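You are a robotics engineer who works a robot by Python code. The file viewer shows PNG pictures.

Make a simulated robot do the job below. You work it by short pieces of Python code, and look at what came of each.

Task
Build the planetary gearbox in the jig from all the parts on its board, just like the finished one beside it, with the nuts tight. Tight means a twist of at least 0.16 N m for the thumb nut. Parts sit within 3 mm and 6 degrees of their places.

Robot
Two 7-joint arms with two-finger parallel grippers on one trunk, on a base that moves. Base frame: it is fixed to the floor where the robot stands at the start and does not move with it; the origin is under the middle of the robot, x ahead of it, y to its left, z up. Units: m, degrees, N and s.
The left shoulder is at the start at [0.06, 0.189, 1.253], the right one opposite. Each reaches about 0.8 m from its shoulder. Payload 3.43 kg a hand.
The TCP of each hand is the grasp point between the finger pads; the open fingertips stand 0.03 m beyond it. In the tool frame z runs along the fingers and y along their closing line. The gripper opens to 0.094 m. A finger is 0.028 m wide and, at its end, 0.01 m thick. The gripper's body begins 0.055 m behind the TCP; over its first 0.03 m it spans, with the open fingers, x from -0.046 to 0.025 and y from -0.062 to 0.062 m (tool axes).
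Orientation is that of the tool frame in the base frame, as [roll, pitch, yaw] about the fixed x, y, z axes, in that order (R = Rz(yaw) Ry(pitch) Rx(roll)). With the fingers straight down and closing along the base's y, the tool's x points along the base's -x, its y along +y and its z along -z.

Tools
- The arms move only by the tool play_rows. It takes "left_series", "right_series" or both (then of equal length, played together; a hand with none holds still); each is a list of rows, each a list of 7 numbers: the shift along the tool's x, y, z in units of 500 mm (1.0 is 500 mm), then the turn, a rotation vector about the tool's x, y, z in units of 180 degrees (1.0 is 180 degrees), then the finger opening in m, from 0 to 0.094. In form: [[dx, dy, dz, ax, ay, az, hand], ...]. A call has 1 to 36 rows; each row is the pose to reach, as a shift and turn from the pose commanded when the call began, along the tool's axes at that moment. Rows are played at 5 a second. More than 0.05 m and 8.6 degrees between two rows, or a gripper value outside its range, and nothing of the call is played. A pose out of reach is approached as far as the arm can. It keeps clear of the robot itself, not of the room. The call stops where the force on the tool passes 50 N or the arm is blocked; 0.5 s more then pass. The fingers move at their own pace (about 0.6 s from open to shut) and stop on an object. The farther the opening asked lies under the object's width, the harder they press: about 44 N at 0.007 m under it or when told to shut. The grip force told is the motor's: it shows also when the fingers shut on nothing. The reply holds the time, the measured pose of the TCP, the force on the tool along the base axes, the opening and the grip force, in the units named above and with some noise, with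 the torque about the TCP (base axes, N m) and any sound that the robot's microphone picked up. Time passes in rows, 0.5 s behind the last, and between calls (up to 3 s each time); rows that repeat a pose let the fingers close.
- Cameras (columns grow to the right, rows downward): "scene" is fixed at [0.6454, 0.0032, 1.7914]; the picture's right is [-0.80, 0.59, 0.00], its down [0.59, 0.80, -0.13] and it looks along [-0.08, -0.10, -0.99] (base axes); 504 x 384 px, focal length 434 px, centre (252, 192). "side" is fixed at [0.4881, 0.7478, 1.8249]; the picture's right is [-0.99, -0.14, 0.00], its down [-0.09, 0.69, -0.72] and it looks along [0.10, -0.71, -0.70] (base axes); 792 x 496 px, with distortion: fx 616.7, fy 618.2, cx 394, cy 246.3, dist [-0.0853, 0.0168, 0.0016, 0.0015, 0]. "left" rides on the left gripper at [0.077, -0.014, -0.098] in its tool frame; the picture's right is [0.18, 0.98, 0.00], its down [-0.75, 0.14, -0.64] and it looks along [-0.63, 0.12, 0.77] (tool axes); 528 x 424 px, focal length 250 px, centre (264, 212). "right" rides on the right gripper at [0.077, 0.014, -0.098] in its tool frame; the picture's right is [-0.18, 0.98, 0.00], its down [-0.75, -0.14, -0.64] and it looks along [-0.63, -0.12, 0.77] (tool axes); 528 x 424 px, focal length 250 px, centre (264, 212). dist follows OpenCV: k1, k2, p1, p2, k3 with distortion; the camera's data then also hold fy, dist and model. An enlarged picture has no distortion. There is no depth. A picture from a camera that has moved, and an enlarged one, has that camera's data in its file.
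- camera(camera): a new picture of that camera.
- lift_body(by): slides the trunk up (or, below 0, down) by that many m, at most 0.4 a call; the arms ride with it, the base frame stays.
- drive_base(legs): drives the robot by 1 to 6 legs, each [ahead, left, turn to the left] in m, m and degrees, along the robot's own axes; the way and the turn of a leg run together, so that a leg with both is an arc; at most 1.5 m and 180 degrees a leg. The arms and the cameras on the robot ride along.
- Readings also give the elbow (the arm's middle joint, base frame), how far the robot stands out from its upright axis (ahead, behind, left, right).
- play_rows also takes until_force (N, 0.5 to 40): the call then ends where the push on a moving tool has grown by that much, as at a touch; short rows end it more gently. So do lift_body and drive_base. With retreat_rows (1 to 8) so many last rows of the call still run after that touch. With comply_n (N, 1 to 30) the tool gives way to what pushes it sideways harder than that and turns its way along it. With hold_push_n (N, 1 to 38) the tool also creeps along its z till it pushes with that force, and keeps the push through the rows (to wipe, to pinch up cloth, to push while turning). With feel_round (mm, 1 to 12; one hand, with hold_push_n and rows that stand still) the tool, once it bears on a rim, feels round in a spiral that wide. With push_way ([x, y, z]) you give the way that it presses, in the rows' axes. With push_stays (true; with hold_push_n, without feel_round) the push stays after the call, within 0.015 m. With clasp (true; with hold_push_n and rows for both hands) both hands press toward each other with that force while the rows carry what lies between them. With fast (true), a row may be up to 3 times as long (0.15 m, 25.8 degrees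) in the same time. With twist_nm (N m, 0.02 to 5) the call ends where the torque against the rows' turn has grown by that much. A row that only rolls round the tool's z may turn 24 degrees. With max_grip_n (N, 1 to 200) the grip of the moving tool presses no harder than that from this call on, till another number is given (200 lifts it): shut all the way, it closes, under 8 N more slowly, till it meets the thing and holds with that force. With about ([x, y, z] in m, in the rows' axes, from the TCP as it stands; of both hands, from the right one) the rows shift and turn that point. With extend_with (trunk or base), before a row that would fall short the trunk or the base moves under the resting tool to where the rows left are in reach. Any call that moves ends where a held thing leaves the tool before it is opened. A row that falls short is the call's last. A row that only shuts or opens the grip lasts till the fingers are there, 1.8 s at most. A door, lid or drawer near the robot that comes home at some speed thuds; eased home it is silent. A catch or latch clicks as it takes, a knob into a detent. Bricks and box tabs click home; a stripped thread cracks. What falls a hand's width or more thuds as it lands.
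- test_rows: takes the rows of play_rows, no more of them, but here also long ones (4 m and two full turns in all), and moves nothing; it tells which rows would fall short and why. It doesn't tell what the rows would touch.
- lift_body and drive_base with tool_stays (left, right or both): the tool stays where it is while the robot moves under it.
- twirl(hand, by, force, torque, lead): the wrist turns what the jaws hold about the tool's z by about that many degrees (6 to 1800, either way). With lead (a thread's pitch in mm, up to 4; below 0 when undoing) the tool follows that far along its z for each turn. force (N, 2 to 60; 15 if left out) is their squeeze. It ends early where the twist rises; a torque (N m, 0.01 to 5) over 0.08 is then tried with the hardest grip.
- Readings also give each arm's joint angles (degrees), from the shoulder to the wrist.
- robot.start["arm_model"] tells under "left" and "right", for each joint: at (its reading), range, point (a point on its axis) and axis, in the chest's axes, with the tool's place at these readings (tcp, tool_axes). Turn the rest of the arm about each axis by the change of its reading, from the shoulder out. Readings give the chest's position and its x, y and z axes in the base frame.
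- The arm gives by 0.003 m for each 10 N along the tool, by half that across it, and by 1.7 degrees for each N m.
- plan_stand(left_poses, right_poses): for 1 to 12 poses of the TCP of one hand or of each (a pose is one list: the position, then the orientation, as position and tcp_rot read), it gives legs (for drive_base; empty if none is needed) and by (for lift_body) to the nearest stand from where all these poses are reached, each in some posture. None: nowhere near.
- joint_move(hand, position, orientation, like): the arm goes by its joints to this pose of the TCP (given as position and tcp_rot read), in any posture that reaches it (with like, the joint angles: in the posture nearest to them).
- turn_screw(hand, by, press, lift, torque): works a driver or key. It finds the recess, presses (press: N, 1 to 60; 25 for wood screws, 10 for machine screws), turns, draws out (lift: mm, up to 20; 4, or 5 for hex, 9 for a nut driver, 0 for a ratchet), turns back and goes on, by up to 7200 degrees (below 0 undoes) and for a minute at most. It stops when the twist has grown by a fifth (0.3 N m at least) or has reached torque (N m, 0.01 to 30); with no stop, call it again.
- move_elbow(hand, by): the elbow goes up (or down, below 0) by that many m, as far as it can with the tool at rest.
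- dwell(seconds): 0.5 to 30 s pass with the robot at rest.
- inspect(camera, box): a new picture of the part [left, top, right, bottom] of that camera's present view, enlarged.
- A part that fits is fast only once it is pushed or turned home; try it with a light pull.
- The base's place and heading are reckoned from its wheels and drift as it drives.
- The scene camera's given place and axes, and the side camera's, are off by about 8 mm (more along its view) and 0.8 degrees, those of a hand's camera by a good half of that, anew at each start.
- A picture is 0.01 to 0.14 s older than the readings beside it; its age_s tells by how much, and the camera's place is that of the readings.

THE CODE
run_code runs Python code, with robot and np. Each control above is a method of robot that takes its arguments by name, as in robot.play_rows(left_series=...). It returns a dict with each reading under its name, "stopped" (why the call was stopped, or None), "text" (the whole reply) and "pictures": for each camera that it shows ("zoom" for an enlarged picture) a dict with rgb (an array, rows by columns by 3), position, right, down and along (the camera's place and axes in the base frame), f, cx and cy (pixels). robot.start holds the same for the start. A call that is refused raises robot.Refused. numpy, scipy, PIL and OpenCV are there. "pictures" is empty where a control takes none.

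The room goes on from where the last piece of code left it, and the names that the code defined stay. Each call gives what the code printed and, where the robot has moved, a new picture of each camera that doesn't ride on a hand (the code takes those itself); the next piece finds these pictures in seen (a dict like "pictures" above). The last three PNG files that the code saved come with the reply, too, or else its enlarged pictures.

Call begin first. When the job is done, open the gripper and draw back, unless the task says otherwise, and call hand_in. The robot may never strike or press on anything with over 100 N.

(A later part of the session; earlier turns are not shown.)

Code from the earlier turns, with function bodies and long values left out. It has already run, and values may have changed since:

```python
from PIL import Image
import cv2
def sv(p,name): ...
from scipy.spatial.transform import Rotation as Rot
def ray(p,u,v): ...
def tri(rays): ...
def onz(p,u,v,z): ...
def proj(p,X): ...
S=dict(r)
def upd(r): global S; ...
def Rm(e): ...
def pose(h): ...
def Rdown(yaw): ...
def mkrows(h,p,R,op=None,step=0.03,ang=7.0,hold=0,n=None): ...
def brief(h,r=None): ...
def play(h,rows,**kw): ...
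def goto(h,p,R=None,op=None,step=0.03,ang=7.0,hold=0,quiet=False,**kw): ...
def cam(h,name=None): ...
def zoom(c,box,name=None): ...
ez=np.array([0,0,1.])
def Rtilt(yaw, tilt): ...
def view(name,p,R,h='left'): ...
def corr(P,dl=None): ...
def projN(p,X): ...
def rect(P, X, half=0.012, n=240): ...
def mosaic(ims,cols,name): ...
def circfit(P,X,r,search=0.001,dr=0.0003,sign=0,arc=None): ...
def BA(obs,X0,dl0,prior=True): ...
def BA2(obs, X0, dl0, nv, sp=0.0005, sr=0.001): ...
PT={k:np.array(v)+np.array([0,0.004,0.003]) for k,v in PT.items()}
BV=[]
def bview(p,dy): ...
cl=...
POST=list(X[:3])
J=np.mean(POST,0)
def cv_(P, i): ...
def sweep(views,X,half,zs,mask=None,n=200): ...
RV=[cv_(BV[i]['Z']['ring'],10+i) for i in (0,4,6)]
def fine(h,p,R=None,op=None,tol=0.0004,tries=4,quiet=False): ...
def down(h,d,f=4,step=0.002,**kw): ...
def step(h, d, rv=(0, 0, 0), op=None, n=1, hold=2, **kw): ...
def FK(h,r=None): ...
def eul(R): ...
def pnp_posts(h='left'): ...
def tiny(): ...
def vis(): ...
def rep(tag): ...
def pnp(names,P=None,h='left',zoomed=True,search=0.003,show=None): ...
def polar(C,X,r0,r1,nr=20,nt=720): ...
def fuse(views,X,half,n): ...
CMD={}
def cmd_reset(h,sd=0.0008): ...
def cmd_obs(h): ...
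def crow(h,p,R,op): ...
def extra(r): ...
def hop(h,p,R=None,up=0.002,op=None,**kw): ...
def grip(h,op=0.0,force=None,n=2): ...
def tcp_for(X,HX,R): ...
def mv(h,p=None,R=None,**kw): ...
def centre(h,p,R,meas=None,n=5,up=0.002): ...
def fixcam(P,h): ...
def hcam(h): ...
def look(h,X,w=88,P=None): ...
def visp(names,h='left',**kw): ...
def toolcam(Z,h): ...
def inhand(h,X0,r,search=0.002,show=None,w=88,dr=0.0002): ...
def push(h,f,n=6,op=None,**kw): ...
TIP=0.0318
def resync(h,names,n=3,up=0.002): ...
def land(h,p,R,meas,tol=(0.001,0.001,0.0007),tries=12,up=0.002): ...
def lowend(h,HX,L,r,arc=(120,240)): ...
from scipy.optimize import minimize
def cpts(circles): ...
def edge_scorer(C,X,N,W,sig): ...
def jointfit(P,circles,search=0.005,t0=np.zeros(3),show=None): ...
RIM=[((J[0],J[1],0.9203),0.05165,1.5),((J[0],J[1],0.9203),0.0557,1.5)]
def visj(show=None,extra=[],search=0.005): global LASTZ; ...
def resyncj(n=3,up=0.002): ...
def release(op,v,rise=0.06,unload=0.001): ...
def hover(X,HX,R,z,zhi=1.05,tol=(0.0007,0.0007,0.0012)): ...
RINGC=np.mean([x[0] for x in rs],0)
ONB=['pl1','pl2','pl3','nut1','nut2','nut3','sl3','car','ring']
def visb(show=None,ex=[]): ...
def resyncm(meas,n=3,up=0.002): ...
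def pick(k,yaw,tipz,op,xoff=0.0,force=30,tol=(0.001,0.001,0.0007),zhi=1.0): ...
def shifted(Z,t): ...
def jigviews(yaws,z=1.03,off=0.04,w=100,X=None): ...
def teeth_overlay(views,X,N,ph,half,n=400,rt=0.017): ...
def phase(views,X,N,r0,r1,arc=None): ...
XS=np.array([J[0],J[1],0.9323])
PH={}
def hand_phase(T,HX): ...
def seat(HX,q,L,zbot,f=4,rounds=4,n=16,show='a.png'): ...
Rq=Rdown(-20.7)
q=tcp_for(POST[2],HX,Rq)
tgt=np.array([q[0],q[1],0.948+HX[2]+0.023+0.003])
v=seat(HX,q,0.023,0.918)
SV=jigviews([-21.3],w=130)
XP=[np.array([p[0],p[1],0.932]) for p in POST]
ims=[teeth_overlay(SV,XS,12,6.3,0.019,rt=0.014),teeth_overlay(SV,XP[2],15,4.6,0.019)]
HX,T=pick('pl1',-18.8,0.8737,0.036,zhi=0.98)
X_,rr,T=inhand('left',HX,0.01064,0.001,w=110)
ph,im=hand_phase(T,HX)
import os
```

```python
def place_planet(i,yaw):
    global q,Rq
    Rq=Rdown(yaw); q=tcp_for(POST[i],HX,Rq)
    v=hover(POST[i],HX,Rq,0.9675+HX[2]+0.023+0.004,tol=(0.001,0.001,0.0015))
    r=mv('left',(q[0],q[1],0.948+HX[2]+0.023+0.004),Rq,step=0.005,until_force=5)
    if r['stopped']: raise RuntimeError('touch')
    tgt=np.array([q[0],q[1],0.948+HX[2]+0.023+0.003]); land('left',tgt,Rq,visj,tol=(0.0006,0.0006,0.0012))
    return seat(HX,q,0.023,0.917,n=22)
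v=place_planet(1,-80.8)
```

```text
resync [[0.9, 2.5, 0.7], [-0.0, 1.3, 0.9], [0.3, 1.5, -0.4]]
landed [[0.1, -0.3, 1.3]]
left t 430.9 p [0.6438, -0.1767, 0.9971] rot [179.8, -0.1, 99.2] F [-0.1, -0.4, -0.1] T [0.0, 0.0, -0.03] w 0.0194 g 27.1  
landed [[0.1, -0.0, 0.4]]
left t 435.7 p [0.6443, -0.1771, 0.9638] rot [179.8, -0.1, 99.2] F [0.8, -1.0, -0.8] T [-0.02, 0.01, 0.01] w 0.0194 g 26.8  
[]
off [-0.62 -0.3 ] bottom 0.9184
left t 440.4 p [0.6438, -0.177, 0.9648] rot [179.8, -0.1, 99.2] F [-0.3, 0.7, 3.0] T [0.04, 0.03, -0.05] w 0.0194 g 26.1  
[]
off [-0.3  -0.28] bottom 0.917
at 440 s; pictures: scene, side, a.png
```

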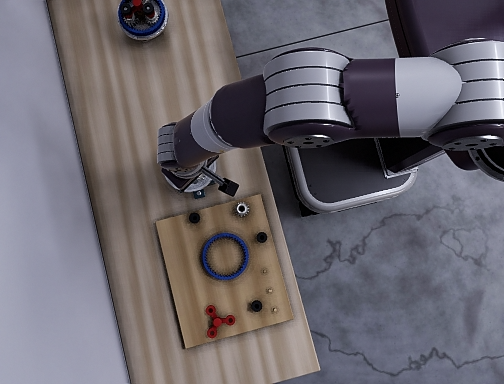

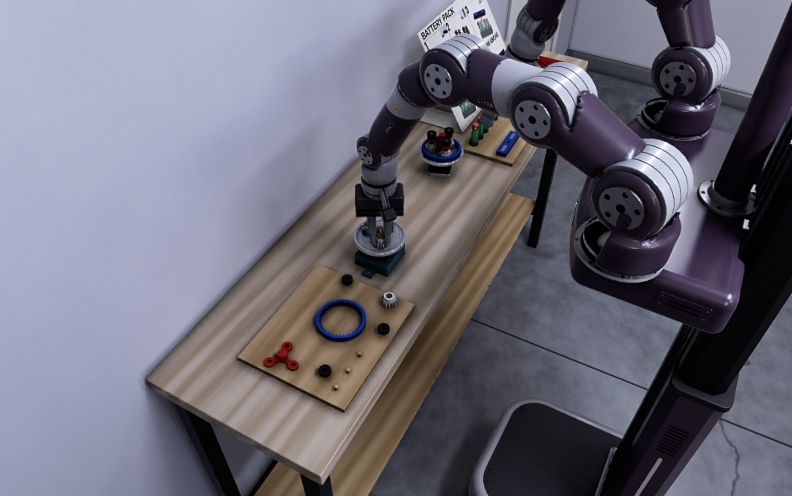

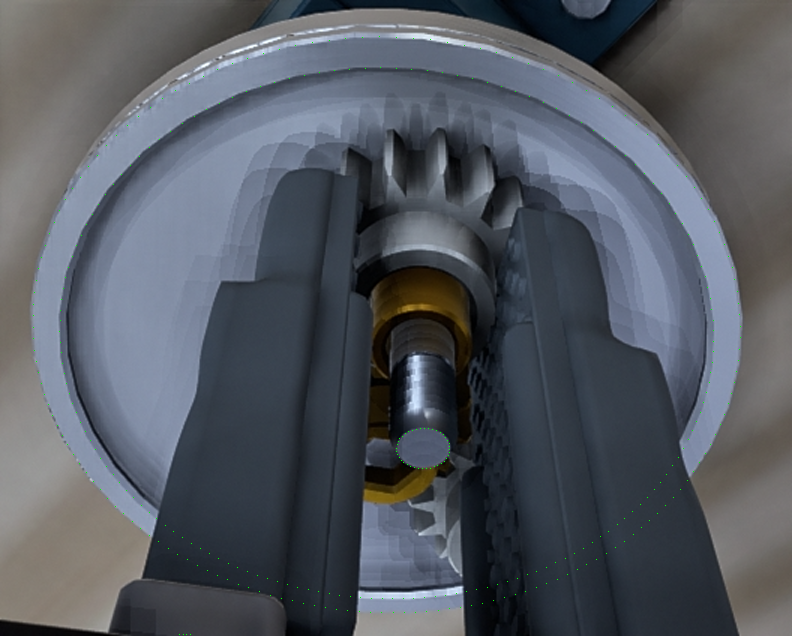

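```python
release(0.031,v)
mv('left',(0.63,-0.10,1.03),Rdown(-10.5),quiet=True)
HX,T=pick('pl2',-10.5,0.8737,0.036,zhi=0.98)
X_,rr,T=inhand('left',HX,0.01064,0.001,w=110)
ph,im=hand_phase(T,HX); ex=(PH['pl2']+10.5)%24; print(ph,ex); mosaic([im],1,'c.png'); os.remove('b.png')
assert abs(ph-ex)<2
v=place_planet(0,4.6-(ph+ex)/2+48)
```

```text
left t 441.7 p [0.6422, -0.1776, 0.9641] rot [179.8, -0.1, 99.2] F [-0.3, 0.0, 0.3] T [-0.01, -0.01, -0.03] w 0.0313 g 0.1  
left t 444.7 p [0.6436, -0.1755, 1.0211] rot [179.8, -0.1, 99.2] F [-0.2, -0.2, 0.2] T [-0.03, 0.0, 0.03] w 0.0313 g 0.1  
resync [[-0.5, 1.7, -0.2], [-1.2, 0.1, -0.0]]
landed [[0.7, -0.7, -0.7]]
left t 454.3 p [0.6109, -0.0681, 0.9062] rot [179.9, 0.2, 169.4] F [0.8, -0.1, -0.4] T [-0.02, 0.01, 0.01] w 0.0195 g 26.5  
moved at the grip [ 1.1847 -0.1186 -0.5398]
expected [ 0.4442  0.5931 24.4041]
in hand [-1.1385  0.1798 24.4041] 10.604759074542681
left t 455.6 p [0.6097, -0.0704, 0.937] rot [179.9, 0.3, 169.4] F [-1.2, 0.9, 0.4] T [0.02, 0.03, -0.02] w 0.0195 g 25.8  
in hand [-1.0242  0.2293 24.4041] 10.52814763776404
12.332729617637575 13.875535792366001
resync [[1.5, 1.0, 1.1], [1.6, 0.4, 0.3], [-0.1, -0.4, -1.2]]
landed [[1.9, -0.5, 1.7], [1.3, -1.0, 1.1], [0.9, -0.6, -0.5]]
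left t 467.7 p [0.6271, -0.2194, 0.9999] rot [-179.9, -0.3, -140.6] F [-0.8, 0.7, 0.8] T [0.01, 0.01, 0.0] w 0.0196 g 26.5  
landed [[-0.2, 0.7, -0.6], [0.4, 0.1, -0.1]]
left t 473.4 p [0.6259, -0.2214, 0.9658] rot [179.8, 0.2, -140.5] F [0.5, -0.2, 0.2] T [-0.01, -0.01, 0.01] w 0.0196 g 25.6  
[]
off [-0.16 -0.33] bottom 0.9183
left t 478.0 p [0.6265, -0.2213, 0.9638] rot [179.9, 0.1, -140.5] F [0.3, -1.3, 4.9] T [-0.06, 0.03, 0.02] w 0.0196 g 26.3  
[]
off [-0.02 -0.21] bottom 0.9164
at 478 s; pictures: scene, side, c.png, a.png
```

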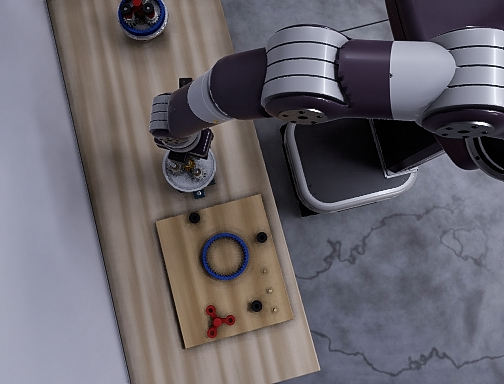

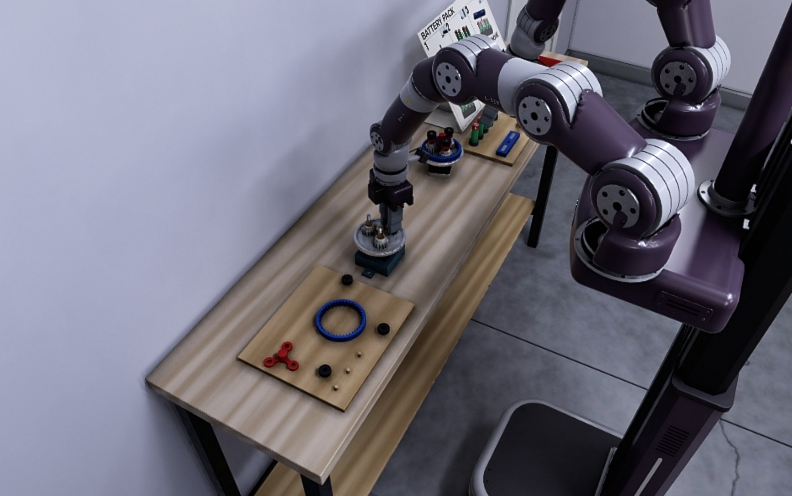

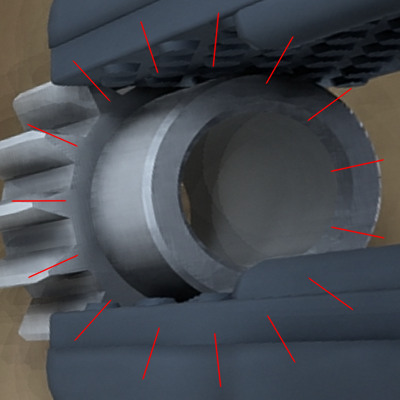

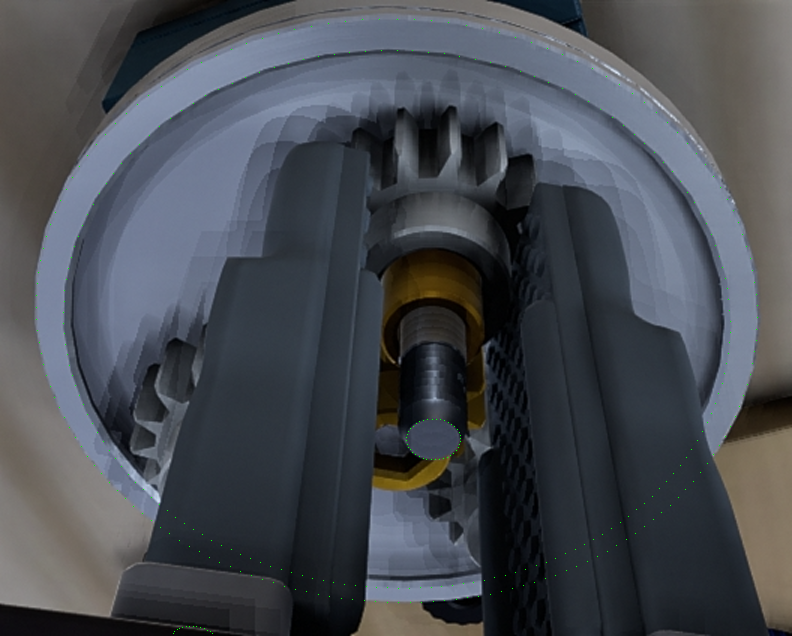

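```python
release(0.031,v)
SV=jigviews([38.7,-21.3,-81.3],z=1.04,off=0.02,w=150)
XP=[np.array([p[0],p[1],0.9312]) for p in POST]
PPH=[];ims=[]
for i in range(3):
    ph,l=phase(SV,XP[i],15,0.0135,0.016); PPH.append(ph); print(i,ph,l); ims.append(teeth_overlay(SV,XP[i],15,ph,0.019))
print(sweep(SV,POST[1],0.019,np.arange(0.925,0.945,0.0002),(0.012,0.018),200))
rph,l=phase(RV,RINGC,42,0.0415,0.044); print('ring',rph,l)
mosaic(ims,3,'a.png')
Image.fromarray(teeth_overlay(RV,RINGC,42,rph,0.054,n=900,rt=0.047)).save('b.png')
```

```text
left t 479.3 p [0.6263, -0.2211, 0.9637] rot [179.8, 0.2, -140.5] F [-0.1, -0.2, 3.1] T [-0.02, 0.02, -0.01] w 0.0309 g 0.4  
left t 482.3 p [0.6256, -0.2208, 1.0225] rot [179.8, 0.2, -140.5] F [-0.3, -1.0, 0.2] T [-0.01, -0.01, -0.01] w 0.0309 g 0.0  
0 5.896924161302732 [3.8 6.  7.6]
1 3.6183137252059723 [2.9 3.5 4.5]
2 4.952027740211979 [3.7 4.1 7.6]
[(np.float64(0.9312), 0.38), (np.float64(0.9444), 0.08), (np.float64(0.944), 0.08), (np.float64(0.942), 0.08)]
ring 4.24490342642512 [4.3 4.3 4.2]
at 488 s; pictures: scene, side, a.png, b.png
```

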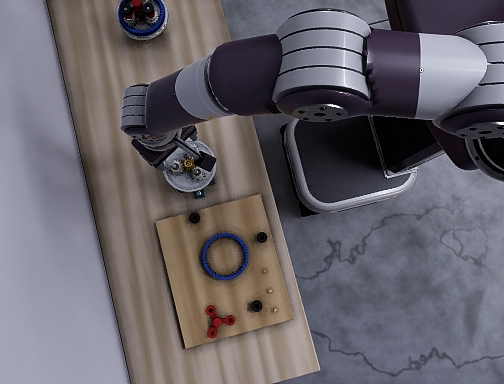

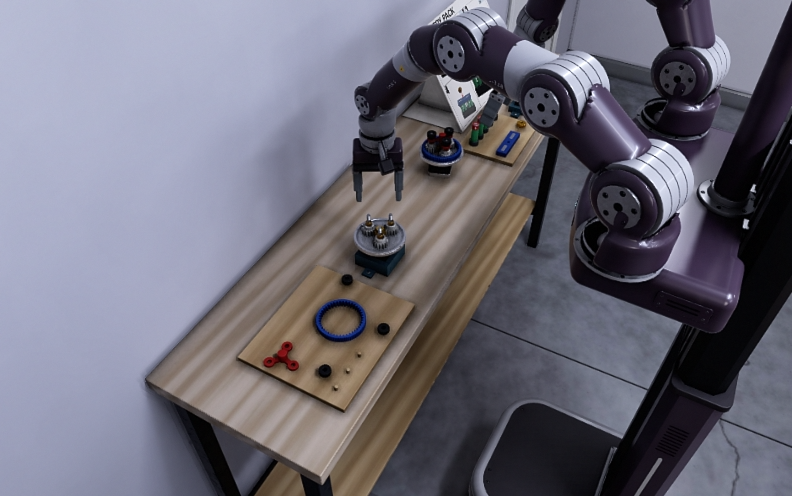

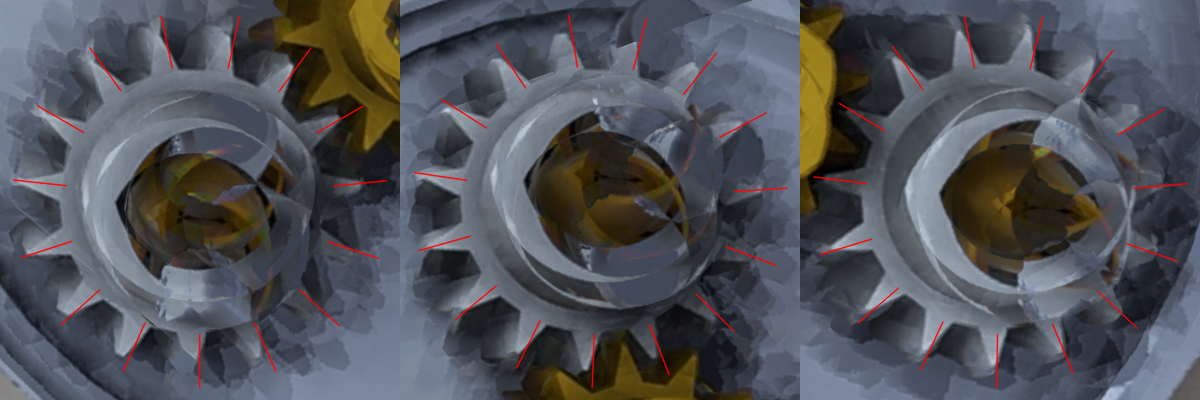

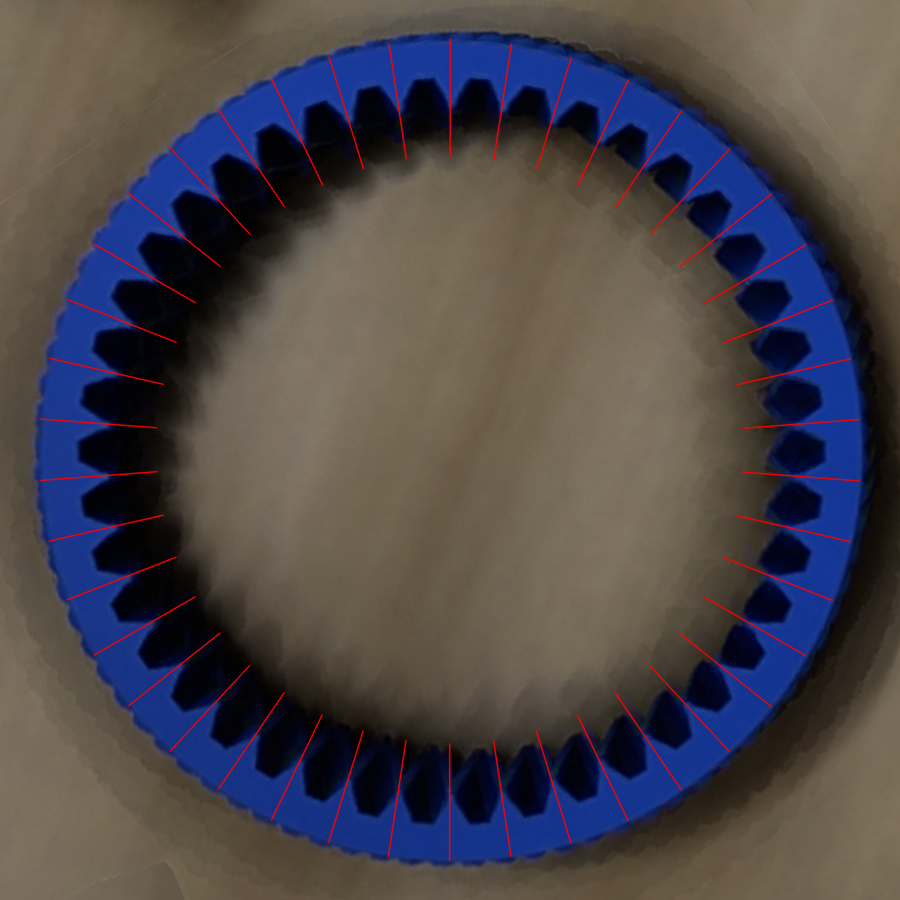

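```python
v=visj('a.png'); print((v-CMD['left']['p'])*1e3,eul(CMD['left']['R']),S['left_tcp_rot'],eul(FK('left')[1]))
for C in SV:
    out=[]
    for i in range(3):
        out.append(np.round((circfit(C,POST[i],0.003,0.0012,0)[0]-POST[i])[:2]*1e3,2).tolist())
    for i in range(3):
        X=np.array([POST[i][0],POST[i][1],0.940]); out.append(np.round((circfit(C,X,0.0106,0.0015,0)[0]-X)[:2]*1e3,2).tolist())
    X=np.array([J[0],J[1],0.940]); out.append(np.round((circfit(C,X,0.008,0.0015,0)[0]-X)[:2]*1e3,2).tolist())
    print(out)
```

```text
[0.4965 0.1372 0.9046] [179.994    0.0749  98.7182] [180.0, 0.3, 98.8] [179.9525   0.2988  98.7457]
[[-0.08, 0.13], [-0.05, 0.03], [-0.03, 0.09], [-0.76, -0.13], [-0.76, -0.13], [-0.68, 0.41], [-0.29, -0.11]]
[[-0.24, 0.18], [-0.09, 0.14], [-0.14, -0.0], [-0.86, -0.06], [-0.77, -0.07], [-0.74, 0.35], [-0.39, -0.06]]
[[-0.1, -0.04], [-0.11, -0.03], [-0.06, -0.07], [-0.78, -0.07], [-0.8, -0.06], [-0.7, 0.46], [-0.31, 0.01]]
at 488 s; pictures: a.png
```

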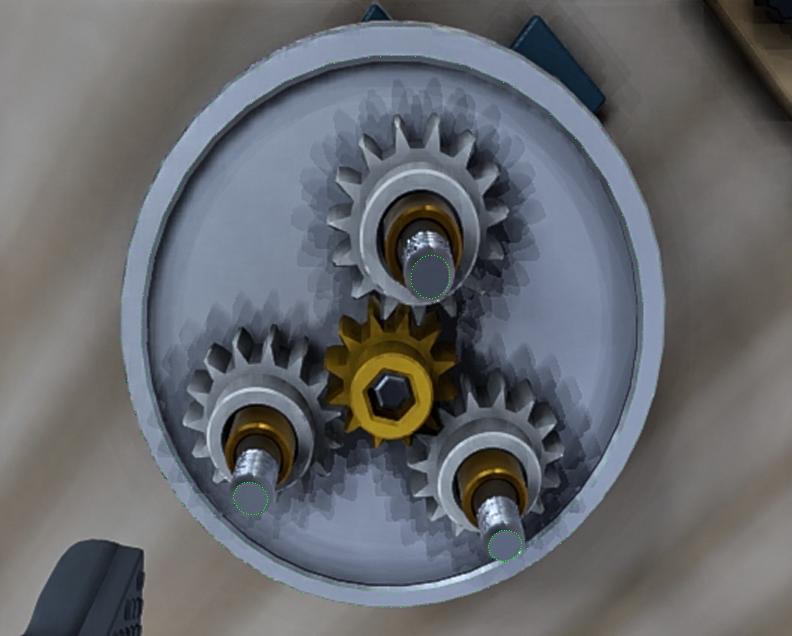

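```python
offs=[(-0.0008,-0.0001),(-0.00077,-0.0001),(-0.0007,0.0004)]
for i in range(3):
    print(phase(SV,XP[i]+np.array([*offs[i],0]),15,0.0135,0.016))
beta=rph-10*360/42; Rp=Rdown(beta+90); g=RINGC+0.0441*np.array([np.cos(np.radians(beta)),np.sin(np.radians(beta)),0]); print(beta,g)
mv('left',(0.69,-0.08,1.04),Rp,op=0.026,quiet=True)
mv('left',(g[0],g[1],0.95),Rp,quiet=True)
mv('left',(g[0],g[1],0.912),Rp,quiet=True)
resyncm(visb,3)
tgt=np.array([g[0],g[1],0.8655+TIP])
r=mv('left',tgt,Rp,step=0.005,until_force=6)
v=land('left',tgt,Rp,lambda:visb('b.png'),tol=(0.0006,0.0008,0.0006))
sv(look('left',g,w=150),'a.png')
```

```text
(np.float64(5.414919877443768), array([5.1, 5.6, 5.5]))
(np.float64(3.741512169020156), array([3.7, 3.2, 4.2]))
(np.float64(5.631509830828105), array([5.2, 4.9, 6.8]))
-81.46938228786058 [ 0.706  -0.0486  0.8724]
resync [[0.6, 0.2, 0.5], [0.7, -0.4, 0.5], [0.6, -0.0, -0.7]]
left t 497.2 p [0.7055, -0.0499, 0.8981] rot [179.9, 0.0, -171.5] F [-0.1, 0.0, -0.2] T [0.02, 0.01, -0.02] w 0.0256 g 0.0  
landed [[0.1, 0.2, 0.0]]
at 497 s; pictures: scene, side, b.png, a.png
```

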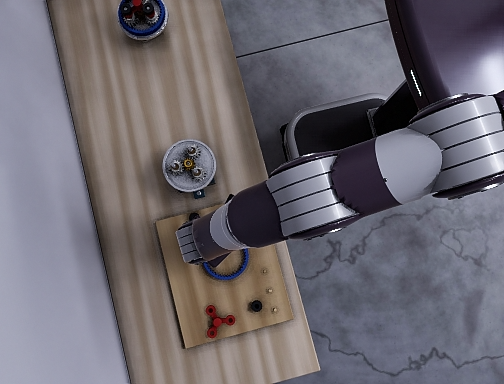

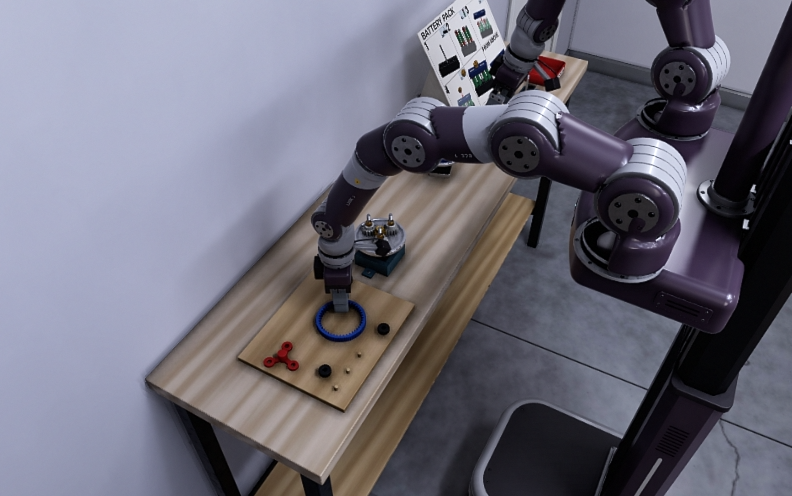

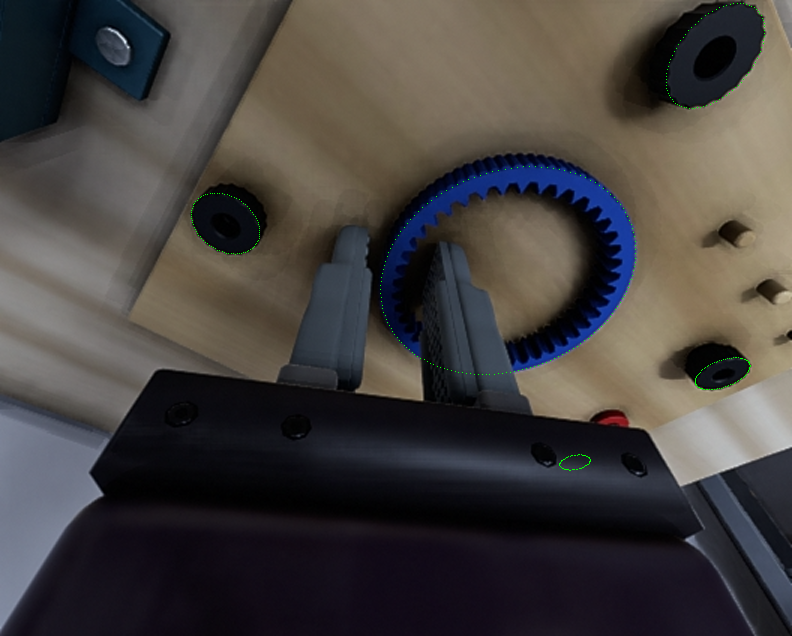

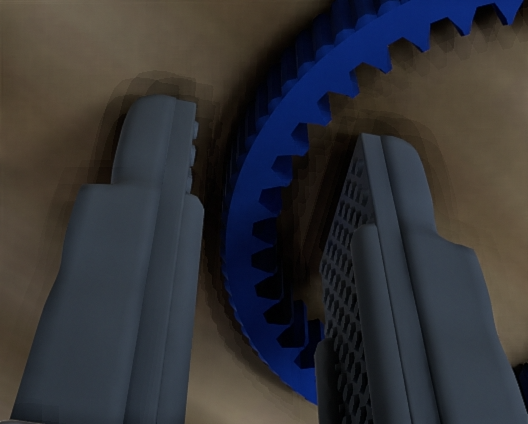

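```python
def ring_model():
    X=[];T=[]
    for k in range(42):
        a=2*np.pi*k/42; e=np.array([np.cos(a),np.sin(a),0]); t=np.array([-e[1],e[0],0])
        for da in (0,1/3,2/3):
            b=a+da*2*np.pi/42; X.append(0.04955*np.array([np.cos(b),np.sin(b),0])); T.append(np.array([-np.sin(b),np.cos(b),0]))
        b=a+np.pi/42; e=np.array([np.cos(b),np.sin(b),0]); t=np.array([-e[1],e[0],0])
        X.append(0.0446*e); T.append(t)
        for s in (-1,1):
            p0=0.0446*e+s*0.00145*t; p1=0.0412*e+s*0.0028*t
            for w in (0.25,0.6): X.append(p0+(p1-p0)*w); T.append((p1-p0)/np.linalg.norm(p1-p0))
    return np.array(X),np.array(T)
RMX,RMT=ring_model()
def fit6(C,MX,MT,c0,ph0,show=None,free=(0,1,2,3,4,5),sigs=(3,1.5,0.8),grid=None):
    q=np.zeros(6)
    def place(q):
        R=Rot.from_rotvec(np.radians([q[3],q[4],0])).as_matrix()@Rot.from_euler('z',ph0+q[5],degrees=True).as_matrix()
        return np.array(c0)+q[:3]*1e-3+MX@R.T,MT@R.T
    for sig in sigs:
        im=cv2.GaussianBlur(np.asarray(C['rgb']).astype(np.float32),(0,0),sig); gx=np.gradient(im,axis=1); gy=np.gradient(im,axis=0)
        def sc(q):
            X,T=place(q); u,v=projN(C,X); u1,v1=projN(C,X+1e-4*T); nx,ny=v1-v,u-u1; L=np.hypot(nx,ny); nx/=L; ny/=L
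            u=(u-0.5).astype(np.float32)[None]; v=(v-0.5).astype(np.float32)[None]
            ax=cv2.remap(gx,u,v,cv2.INTER_LINEAR)[0]; ay=cv2.remap(gy,u,v,cv2.INTER_LINEAR)[0]
            a=np.linalg.norm(ax*nx[:,None]+ay*ny[:,None],axis=1); b=np.linalg.norm(-ax*ny[:,None]+ay*nx[:,None],axis=1)
            return np.sqrt(np.maximum(a-b,0)+0.05).mean()
        if grid is not None and sig==sigs[0]: q=np.array(max(grid,key=lambda g:sc(np.array(g,float))),float)
        fr=list(free)
        def f(x): z=q.copy(); z[fr]=x; return -sc(z)
        for rep_ in range(2):
            o=minimize(f,q[fr],method='Nelder-Mead',options=dict(initial_simplex=np.vstack([q[fr],q[fr]+0.2*sig*np.eye(len(fr))]),xatol=0.005,fatol=1e-5,maxfev=1500)); q[fr]=o.x
    if show:
        im=cv2.resize(np.asarray(C['rgb']),None,fx=1.5,fy=1.5,interpolation=cv2.INTER_CUBIC); u,v=projN(C,place(q)[0])
        for uu,vv in zip(u,v):
            if 0<=uu*1.5<im.shape[1]-1 and 0<=vv*1.5<im.shape[0]-1: im[int(vv*1.5),int(uu*1.5)]=(255,255,0)
        Image.fromarray(im).save(show)
    return np.array(c0)+q[:3]*1e-3,q[3:5],ph0+q[5],-o.fun
def ring_inhand(c0=(0,0.0441,-0.025),ph0=-90.,show='a.png'):
    P=hcam('left'); p,R=P['tcp']; Z=look('left',p+R@np.array([0.008,0.048,0.025]),w=210,P=P); T=toolcam(Z,'left')
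    grid=[(x,y,0,rx,0,a) for x in np.arange(-3,3.1,0.75) for y in (-1,0,1) for rx in (-2,0,2) for a in (-3,-1.5,0,1.5,3)]
    return fit6(T,RMX,RMT,c0,ph0,show=show,grid=grid)
print('before',ring_inhand())
grip('left',0.0,40,3)
print('gripped',ring_inhand())
mv('left',CMD['left']['p']+0.03*ez,step=0.005)
RH=ring_inhand(); print('lifted',RH); ONB.remove('ring')
```

```text
before (array([-0.    ,  0.0437, -0.0242]), array([-0.2826,  0.0441]), np.float64(-90.04377428153366), np.float64(3.800691529505523))
left t 498.2 p [0.7056, -0.0498, 0.898] rot [179.9, -0.1, -171.5] F [-0.9, 0.1, -0.4] T [0.0, 0.02, 0.03] w 0.0104 g 44.4  
gripped (array([ 0.0001,  0.0446, -0.0245]), array([-0.0526, -0.0597]), np.float64(-90.04290843280833), np.float64(3.603474005263443))
left t 500.1 p [0.7041, -0.0491, 0.9273] rot [179.8, -0.1, -171.5] F [-0.7, 0.1, -0.6] T [-0.02, -0.01, 0.03] w 0.0104 g 44.2  
lifted (array([ 0.0001,  0.0445, -0.0245]), array([-0.0781, -0.1654]), np.float64(-90.16414404974086), np.float64(3.5826269460620597))
at 500 s; pictures: scene, side, a.png
```

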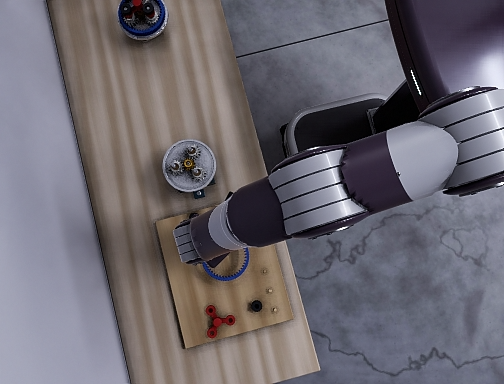

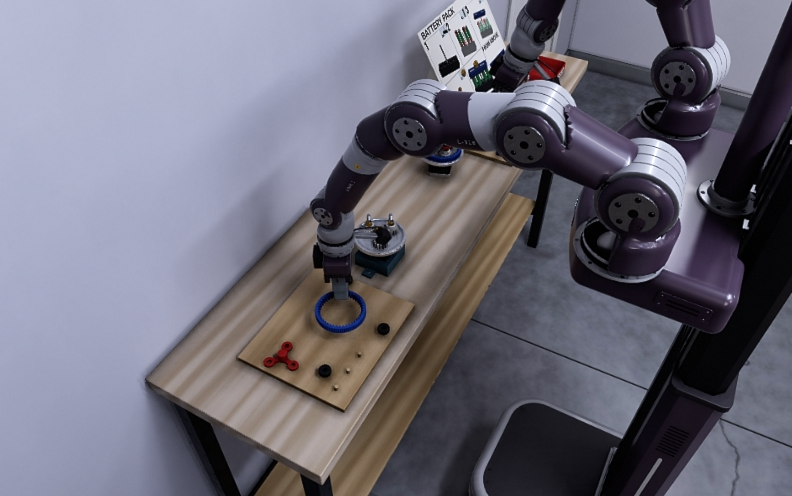

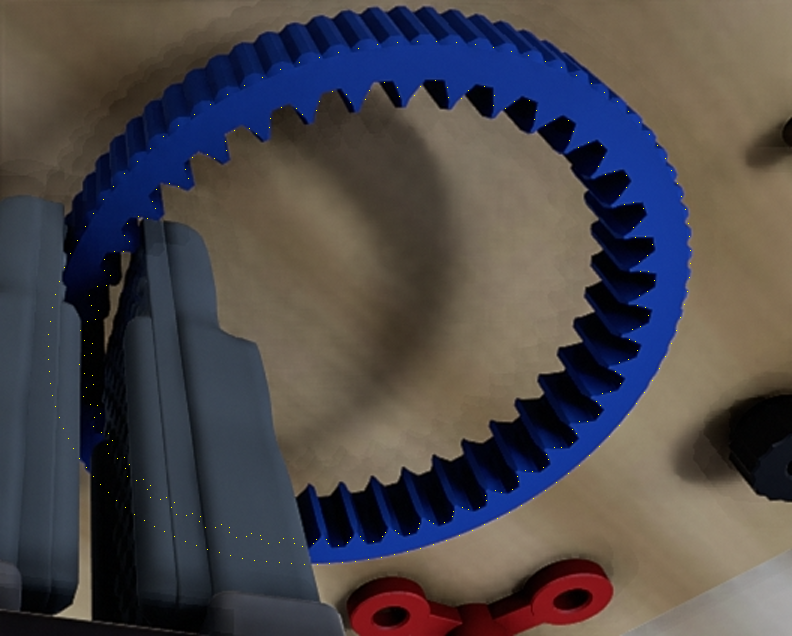

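```python
HX=np.array([-RH[0][0],RH[0][1],-RH[0][2]]); Rq=Rdown(5.36); JC=J+np.array([-0.0004,0,0]); q=tcp_for(JC,HX,Rq); print(q)
HUBS=[((POST[i][0]+offs[i][0],POST[i][1]+offs[i][1],0.940),0.0106,1.0) for i in range(3)]+[((J[0]-0.0003,J[1],0.940),0.008,1.0)]
JIGC=[(c[0],c[1],0.7) for c in RIM]+[(p,0.003,1.0) for p in POST]+HUBS
p=CMD['left']['p']; mv('left',(p[0],p[1],1.03),quiet=True)
mv('left',(q[0],q[1],1.03),Rq,step=0.02,quiet=True)
mv('left',(q[0],q[1],1.015),Rq,quiet=True)
resyncj(3)
r=mv('left',(q[0],q[1],0.990),Rq,step=0.004,until_force=4)
resyncj(2)
r=mv('left',(q[0],q[1],0.9745),Rq,step=0.003,until_force=4)
v=visj('a.png'); print((v-q)*1e3,v,eul(CMD['left']['R']),eul(FK('left')[1]))
```

```text
[ 0.6529 -0.2465  0.9675]
resync [[0.6, 1.6, -0.7], [0.5, 1.3, -1.3], [1.2, 0.9, -0.4]]
left t 509.6 p [0.6524, -0.247, 0.9917] rot [-179.7, -0.1, -174.7] F [0.1, 0.5, 0.6] T [-0.01, -0.02, -0.02] w 0.0104 g 43.6  
resync [[0.1, -0.7, -0.0], [-0.2, -0.5, 0.3]]
left t 512.3 p [0.6532, -0.2457, 0.9732] rot [-179.7, -0.2, -174.7] F [0.4, 0.4, 0.4] T [0.0, 0.02, -0.01] w 0.0104 g 43.8  
[0.2012 0.807  5.9186] [ 0.6531 -0.2457  0.9734] [-179.9289   -0.0336 -174.6533] [-179.7312   -0.0686 -174.6868]
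at 512 s; pictures: scene, side, a.png
```

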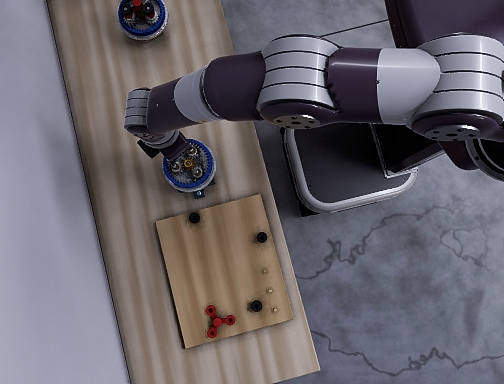

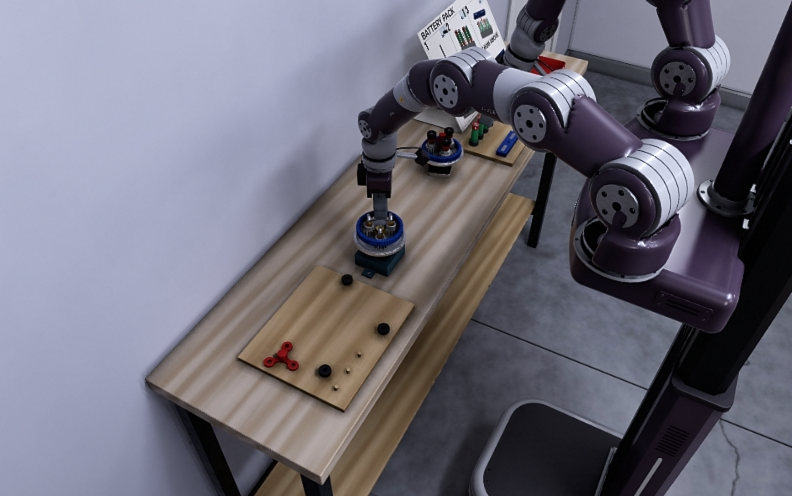

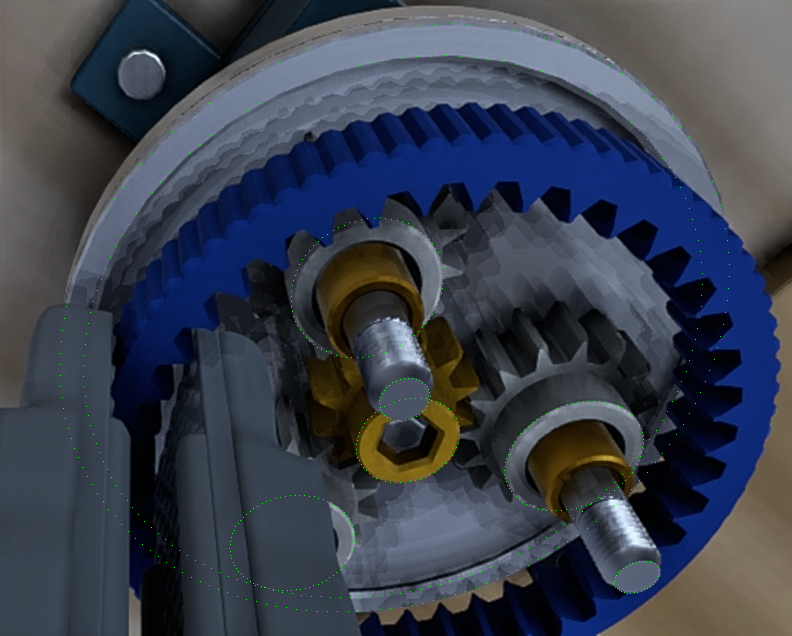

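```python
tgt=np.array([q[0],q[1],0.9735]); land('left',tgt,Rq,visj,tol=(0.0005,0.0005,0.001))
r=mv('left',(q[0],q[1],0.9645),Rq,step=0.001,until_force=3,free=False)
v=visj('a.png'); print((v-q)*1e3,v,'ring bottom',v[2]-0.0388)
print(ring_inhand(show='b.png'))
```

```text
landed [[-0.3, 0.8, 0.1], [0.9, -0.1, -0.1], [0.8, 0.1, 0.0], [0.3, 0.4, -0.1]]
left t 517.8 p [0.6531, -0.2501, 0.9651] rot [179.8, 0.2, -174.7] F [0.2, 1.1, 0.2] T [0.02, -0.01, -0.02] w 0.0104 g 43.6  
[ 0.3939 -1.5233 -2.5523] [ 0.6533 -0.248   0.9649] ring bottom 0.9261234032422754
(array([ 0.0002,  0.0444, -0.0244]), array([-0.2703, -0.0739]), np.float64(-90.36270511222922), np.float64(3.091265934080747))
at 518 s; pictures: scene, side, a.png, b.png
```

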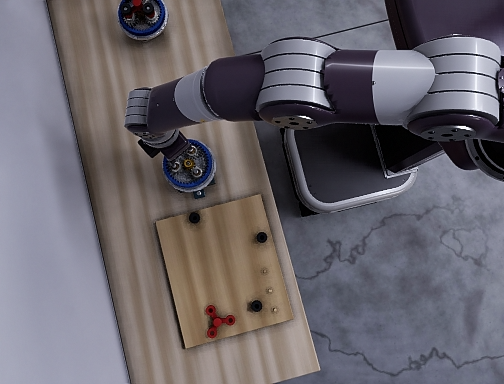

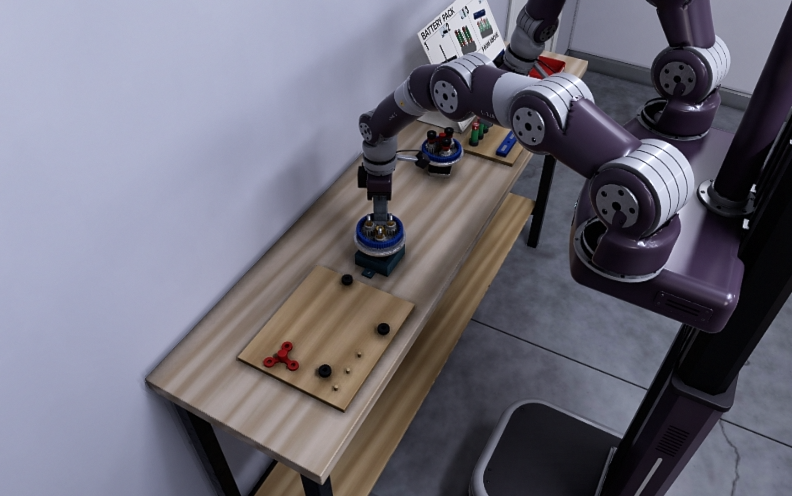

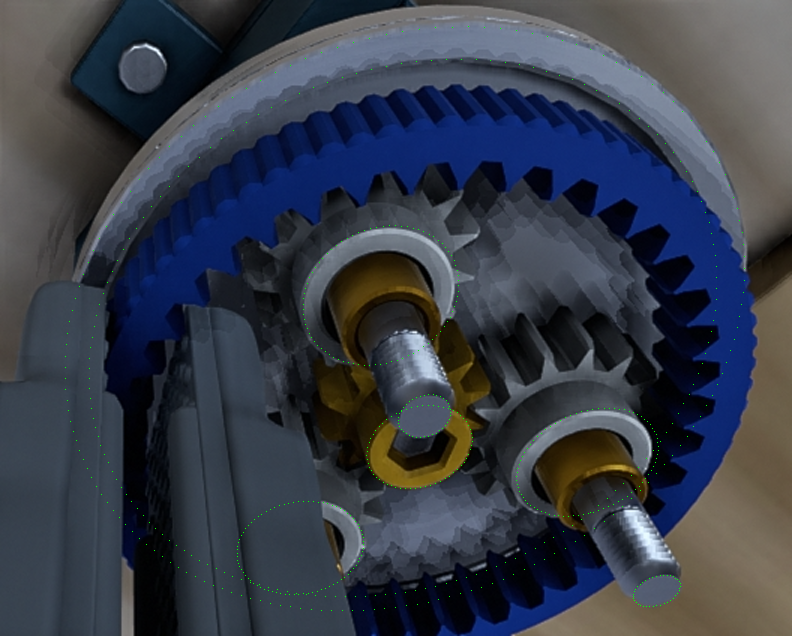

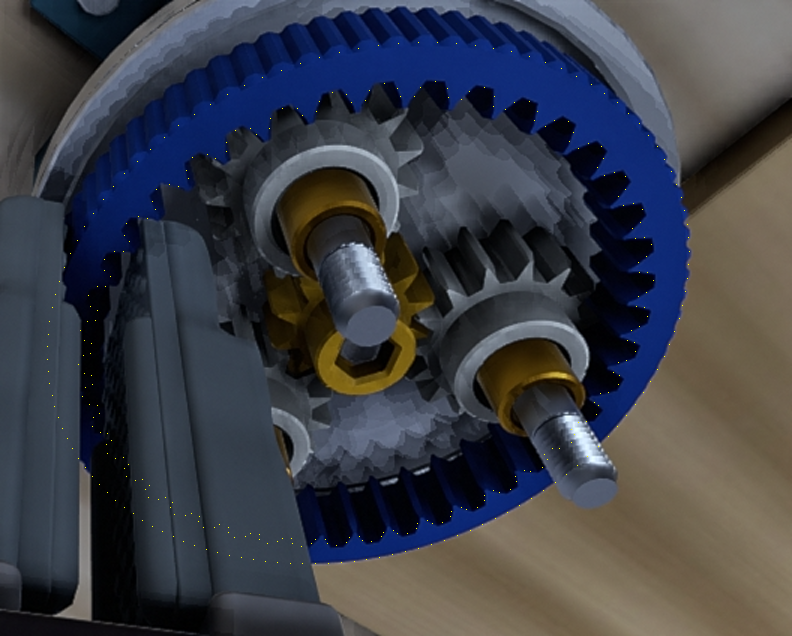

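```python
CMD['left']['p']=CMD['left']['p']+np.array([0,-0.0007,0])
r=mv('left',(q[0],q[1],0.9565),Rq,step=0.001,until_force=3,free=False)
v=visj('a.png'); print((v-q)*1e3,v,'ring bottom',v[2]-0.0388)
print(ring_inhand(show=None))
```

```text
left t 520.2 p [0.6513, -0.247, 0.9559] rot [179.8, 0.1, -174.7] F [0.3, -0.2, -0.4] T [0.01, 0.0, -0.01] w 0.0104 g 44.2  
[ -0.1714   0.1951 -10.9572] [ 0.6527 -0.2463  0.9565] ring bottom 0.9177184766427926
(array([ 0.0001,  0.0443, -0.0243]), array([-0.36  , -0.0566]), np.float64(-90.39950944279516), np.float64(2.8644907801899055))
at 520 s; pictures: scene, side, a.png
```

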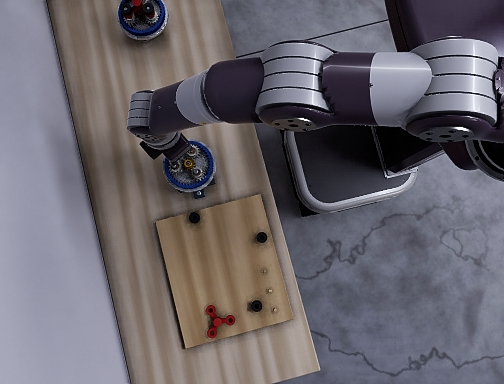

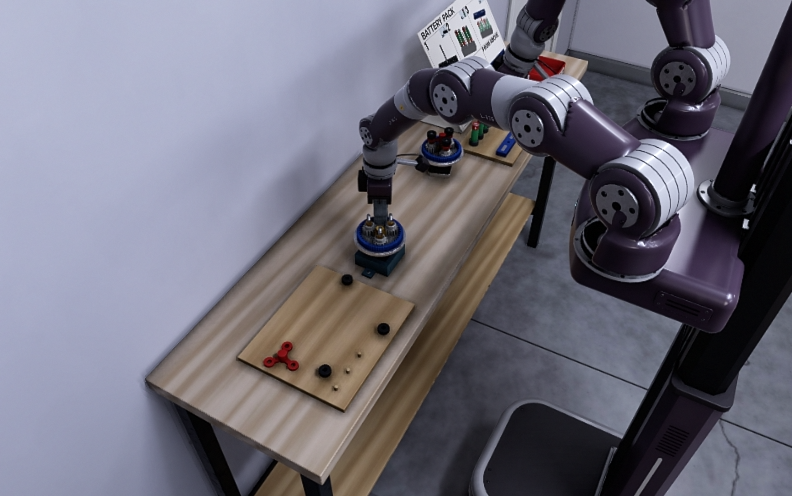

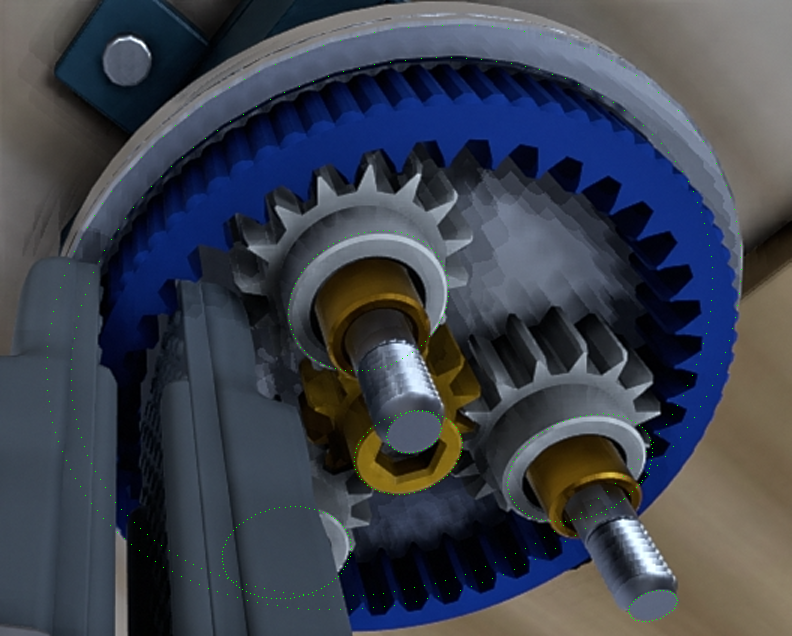

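```python
grip('left',0.0152,None,2)
r=mv('left',CMD['left']['p']+0.014*ez,step=0.002,until_force=4)
assert not r['stopped']
r=mv('left',CMD['left']['p']+0.05*ez,step=0.01,until_force=5)
assert not r['stopped']
JIGC=[(c[0],c[1],0.7) for c in RIM]+[(p,0.003,1.0) for p in POST]
SV=jigviews([5.0,-45],z=1.04,off=0.01,w=0)
for C in SV: print(fit6(C,RMX,RMT,(J[0],J[1],0.9313),0.9,show='a.png',grid=[(x,y,0,0,0,a) for x in (-1,0,1) for y in (-1,0,1) for a in (-3,-1.5,0,1.5,3)]))
# carrier geometry from the survey views
vs=[cv_(BV[i]['Z']['car'],10+i) for i in cl['car']]+[]
vs2=[cv_(BV[i]['P'],10+i) for i in (2,4)]
mosaic([rect(C,np.array([*PT['car'][:2],0.8638]),0.042,420) for C in vs2+[vs[0]]],3,'b.png')
```

```text
left t 521.2 p [0.6528, -0.2478, 0.9562] rot [179.8, 0.1, -174.7] F [0.0, -0.5, 0.6] T [0.02, 0.0, -0.02] w 0.0153 g 0.1  
left t 523.4 p [0.6538, -0.2457, 0.97] rot [179.8, 0.1, -174.7] F [-0.3, -0.2, -1.0] T [0.0, -0.01, 0.02] w 0.0153 g 0.0  
left t 526.0 p [0.6517, -0.2485, 1.02] rot [179.8, 0.1, -174.7] F [0.4, 0.0, 0.3] T [-0.01, 0.01, -0.01] w 0.0153 g 0.0  
(array([ 0.6488, -0.2028,  0.9322]), array([-0.0183,  0.1388]), np.float64(0.9753045753429166), np.float64(4.4828393633250565))
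(array([ 0.6488, -0.2024,  0.9326]), array([0.2552, 0.2416]), np.float64(1.2446760443040226), np.float64(4.7888937670469485))
at 529 s; pictures: scene, side, a.png, b.png
```

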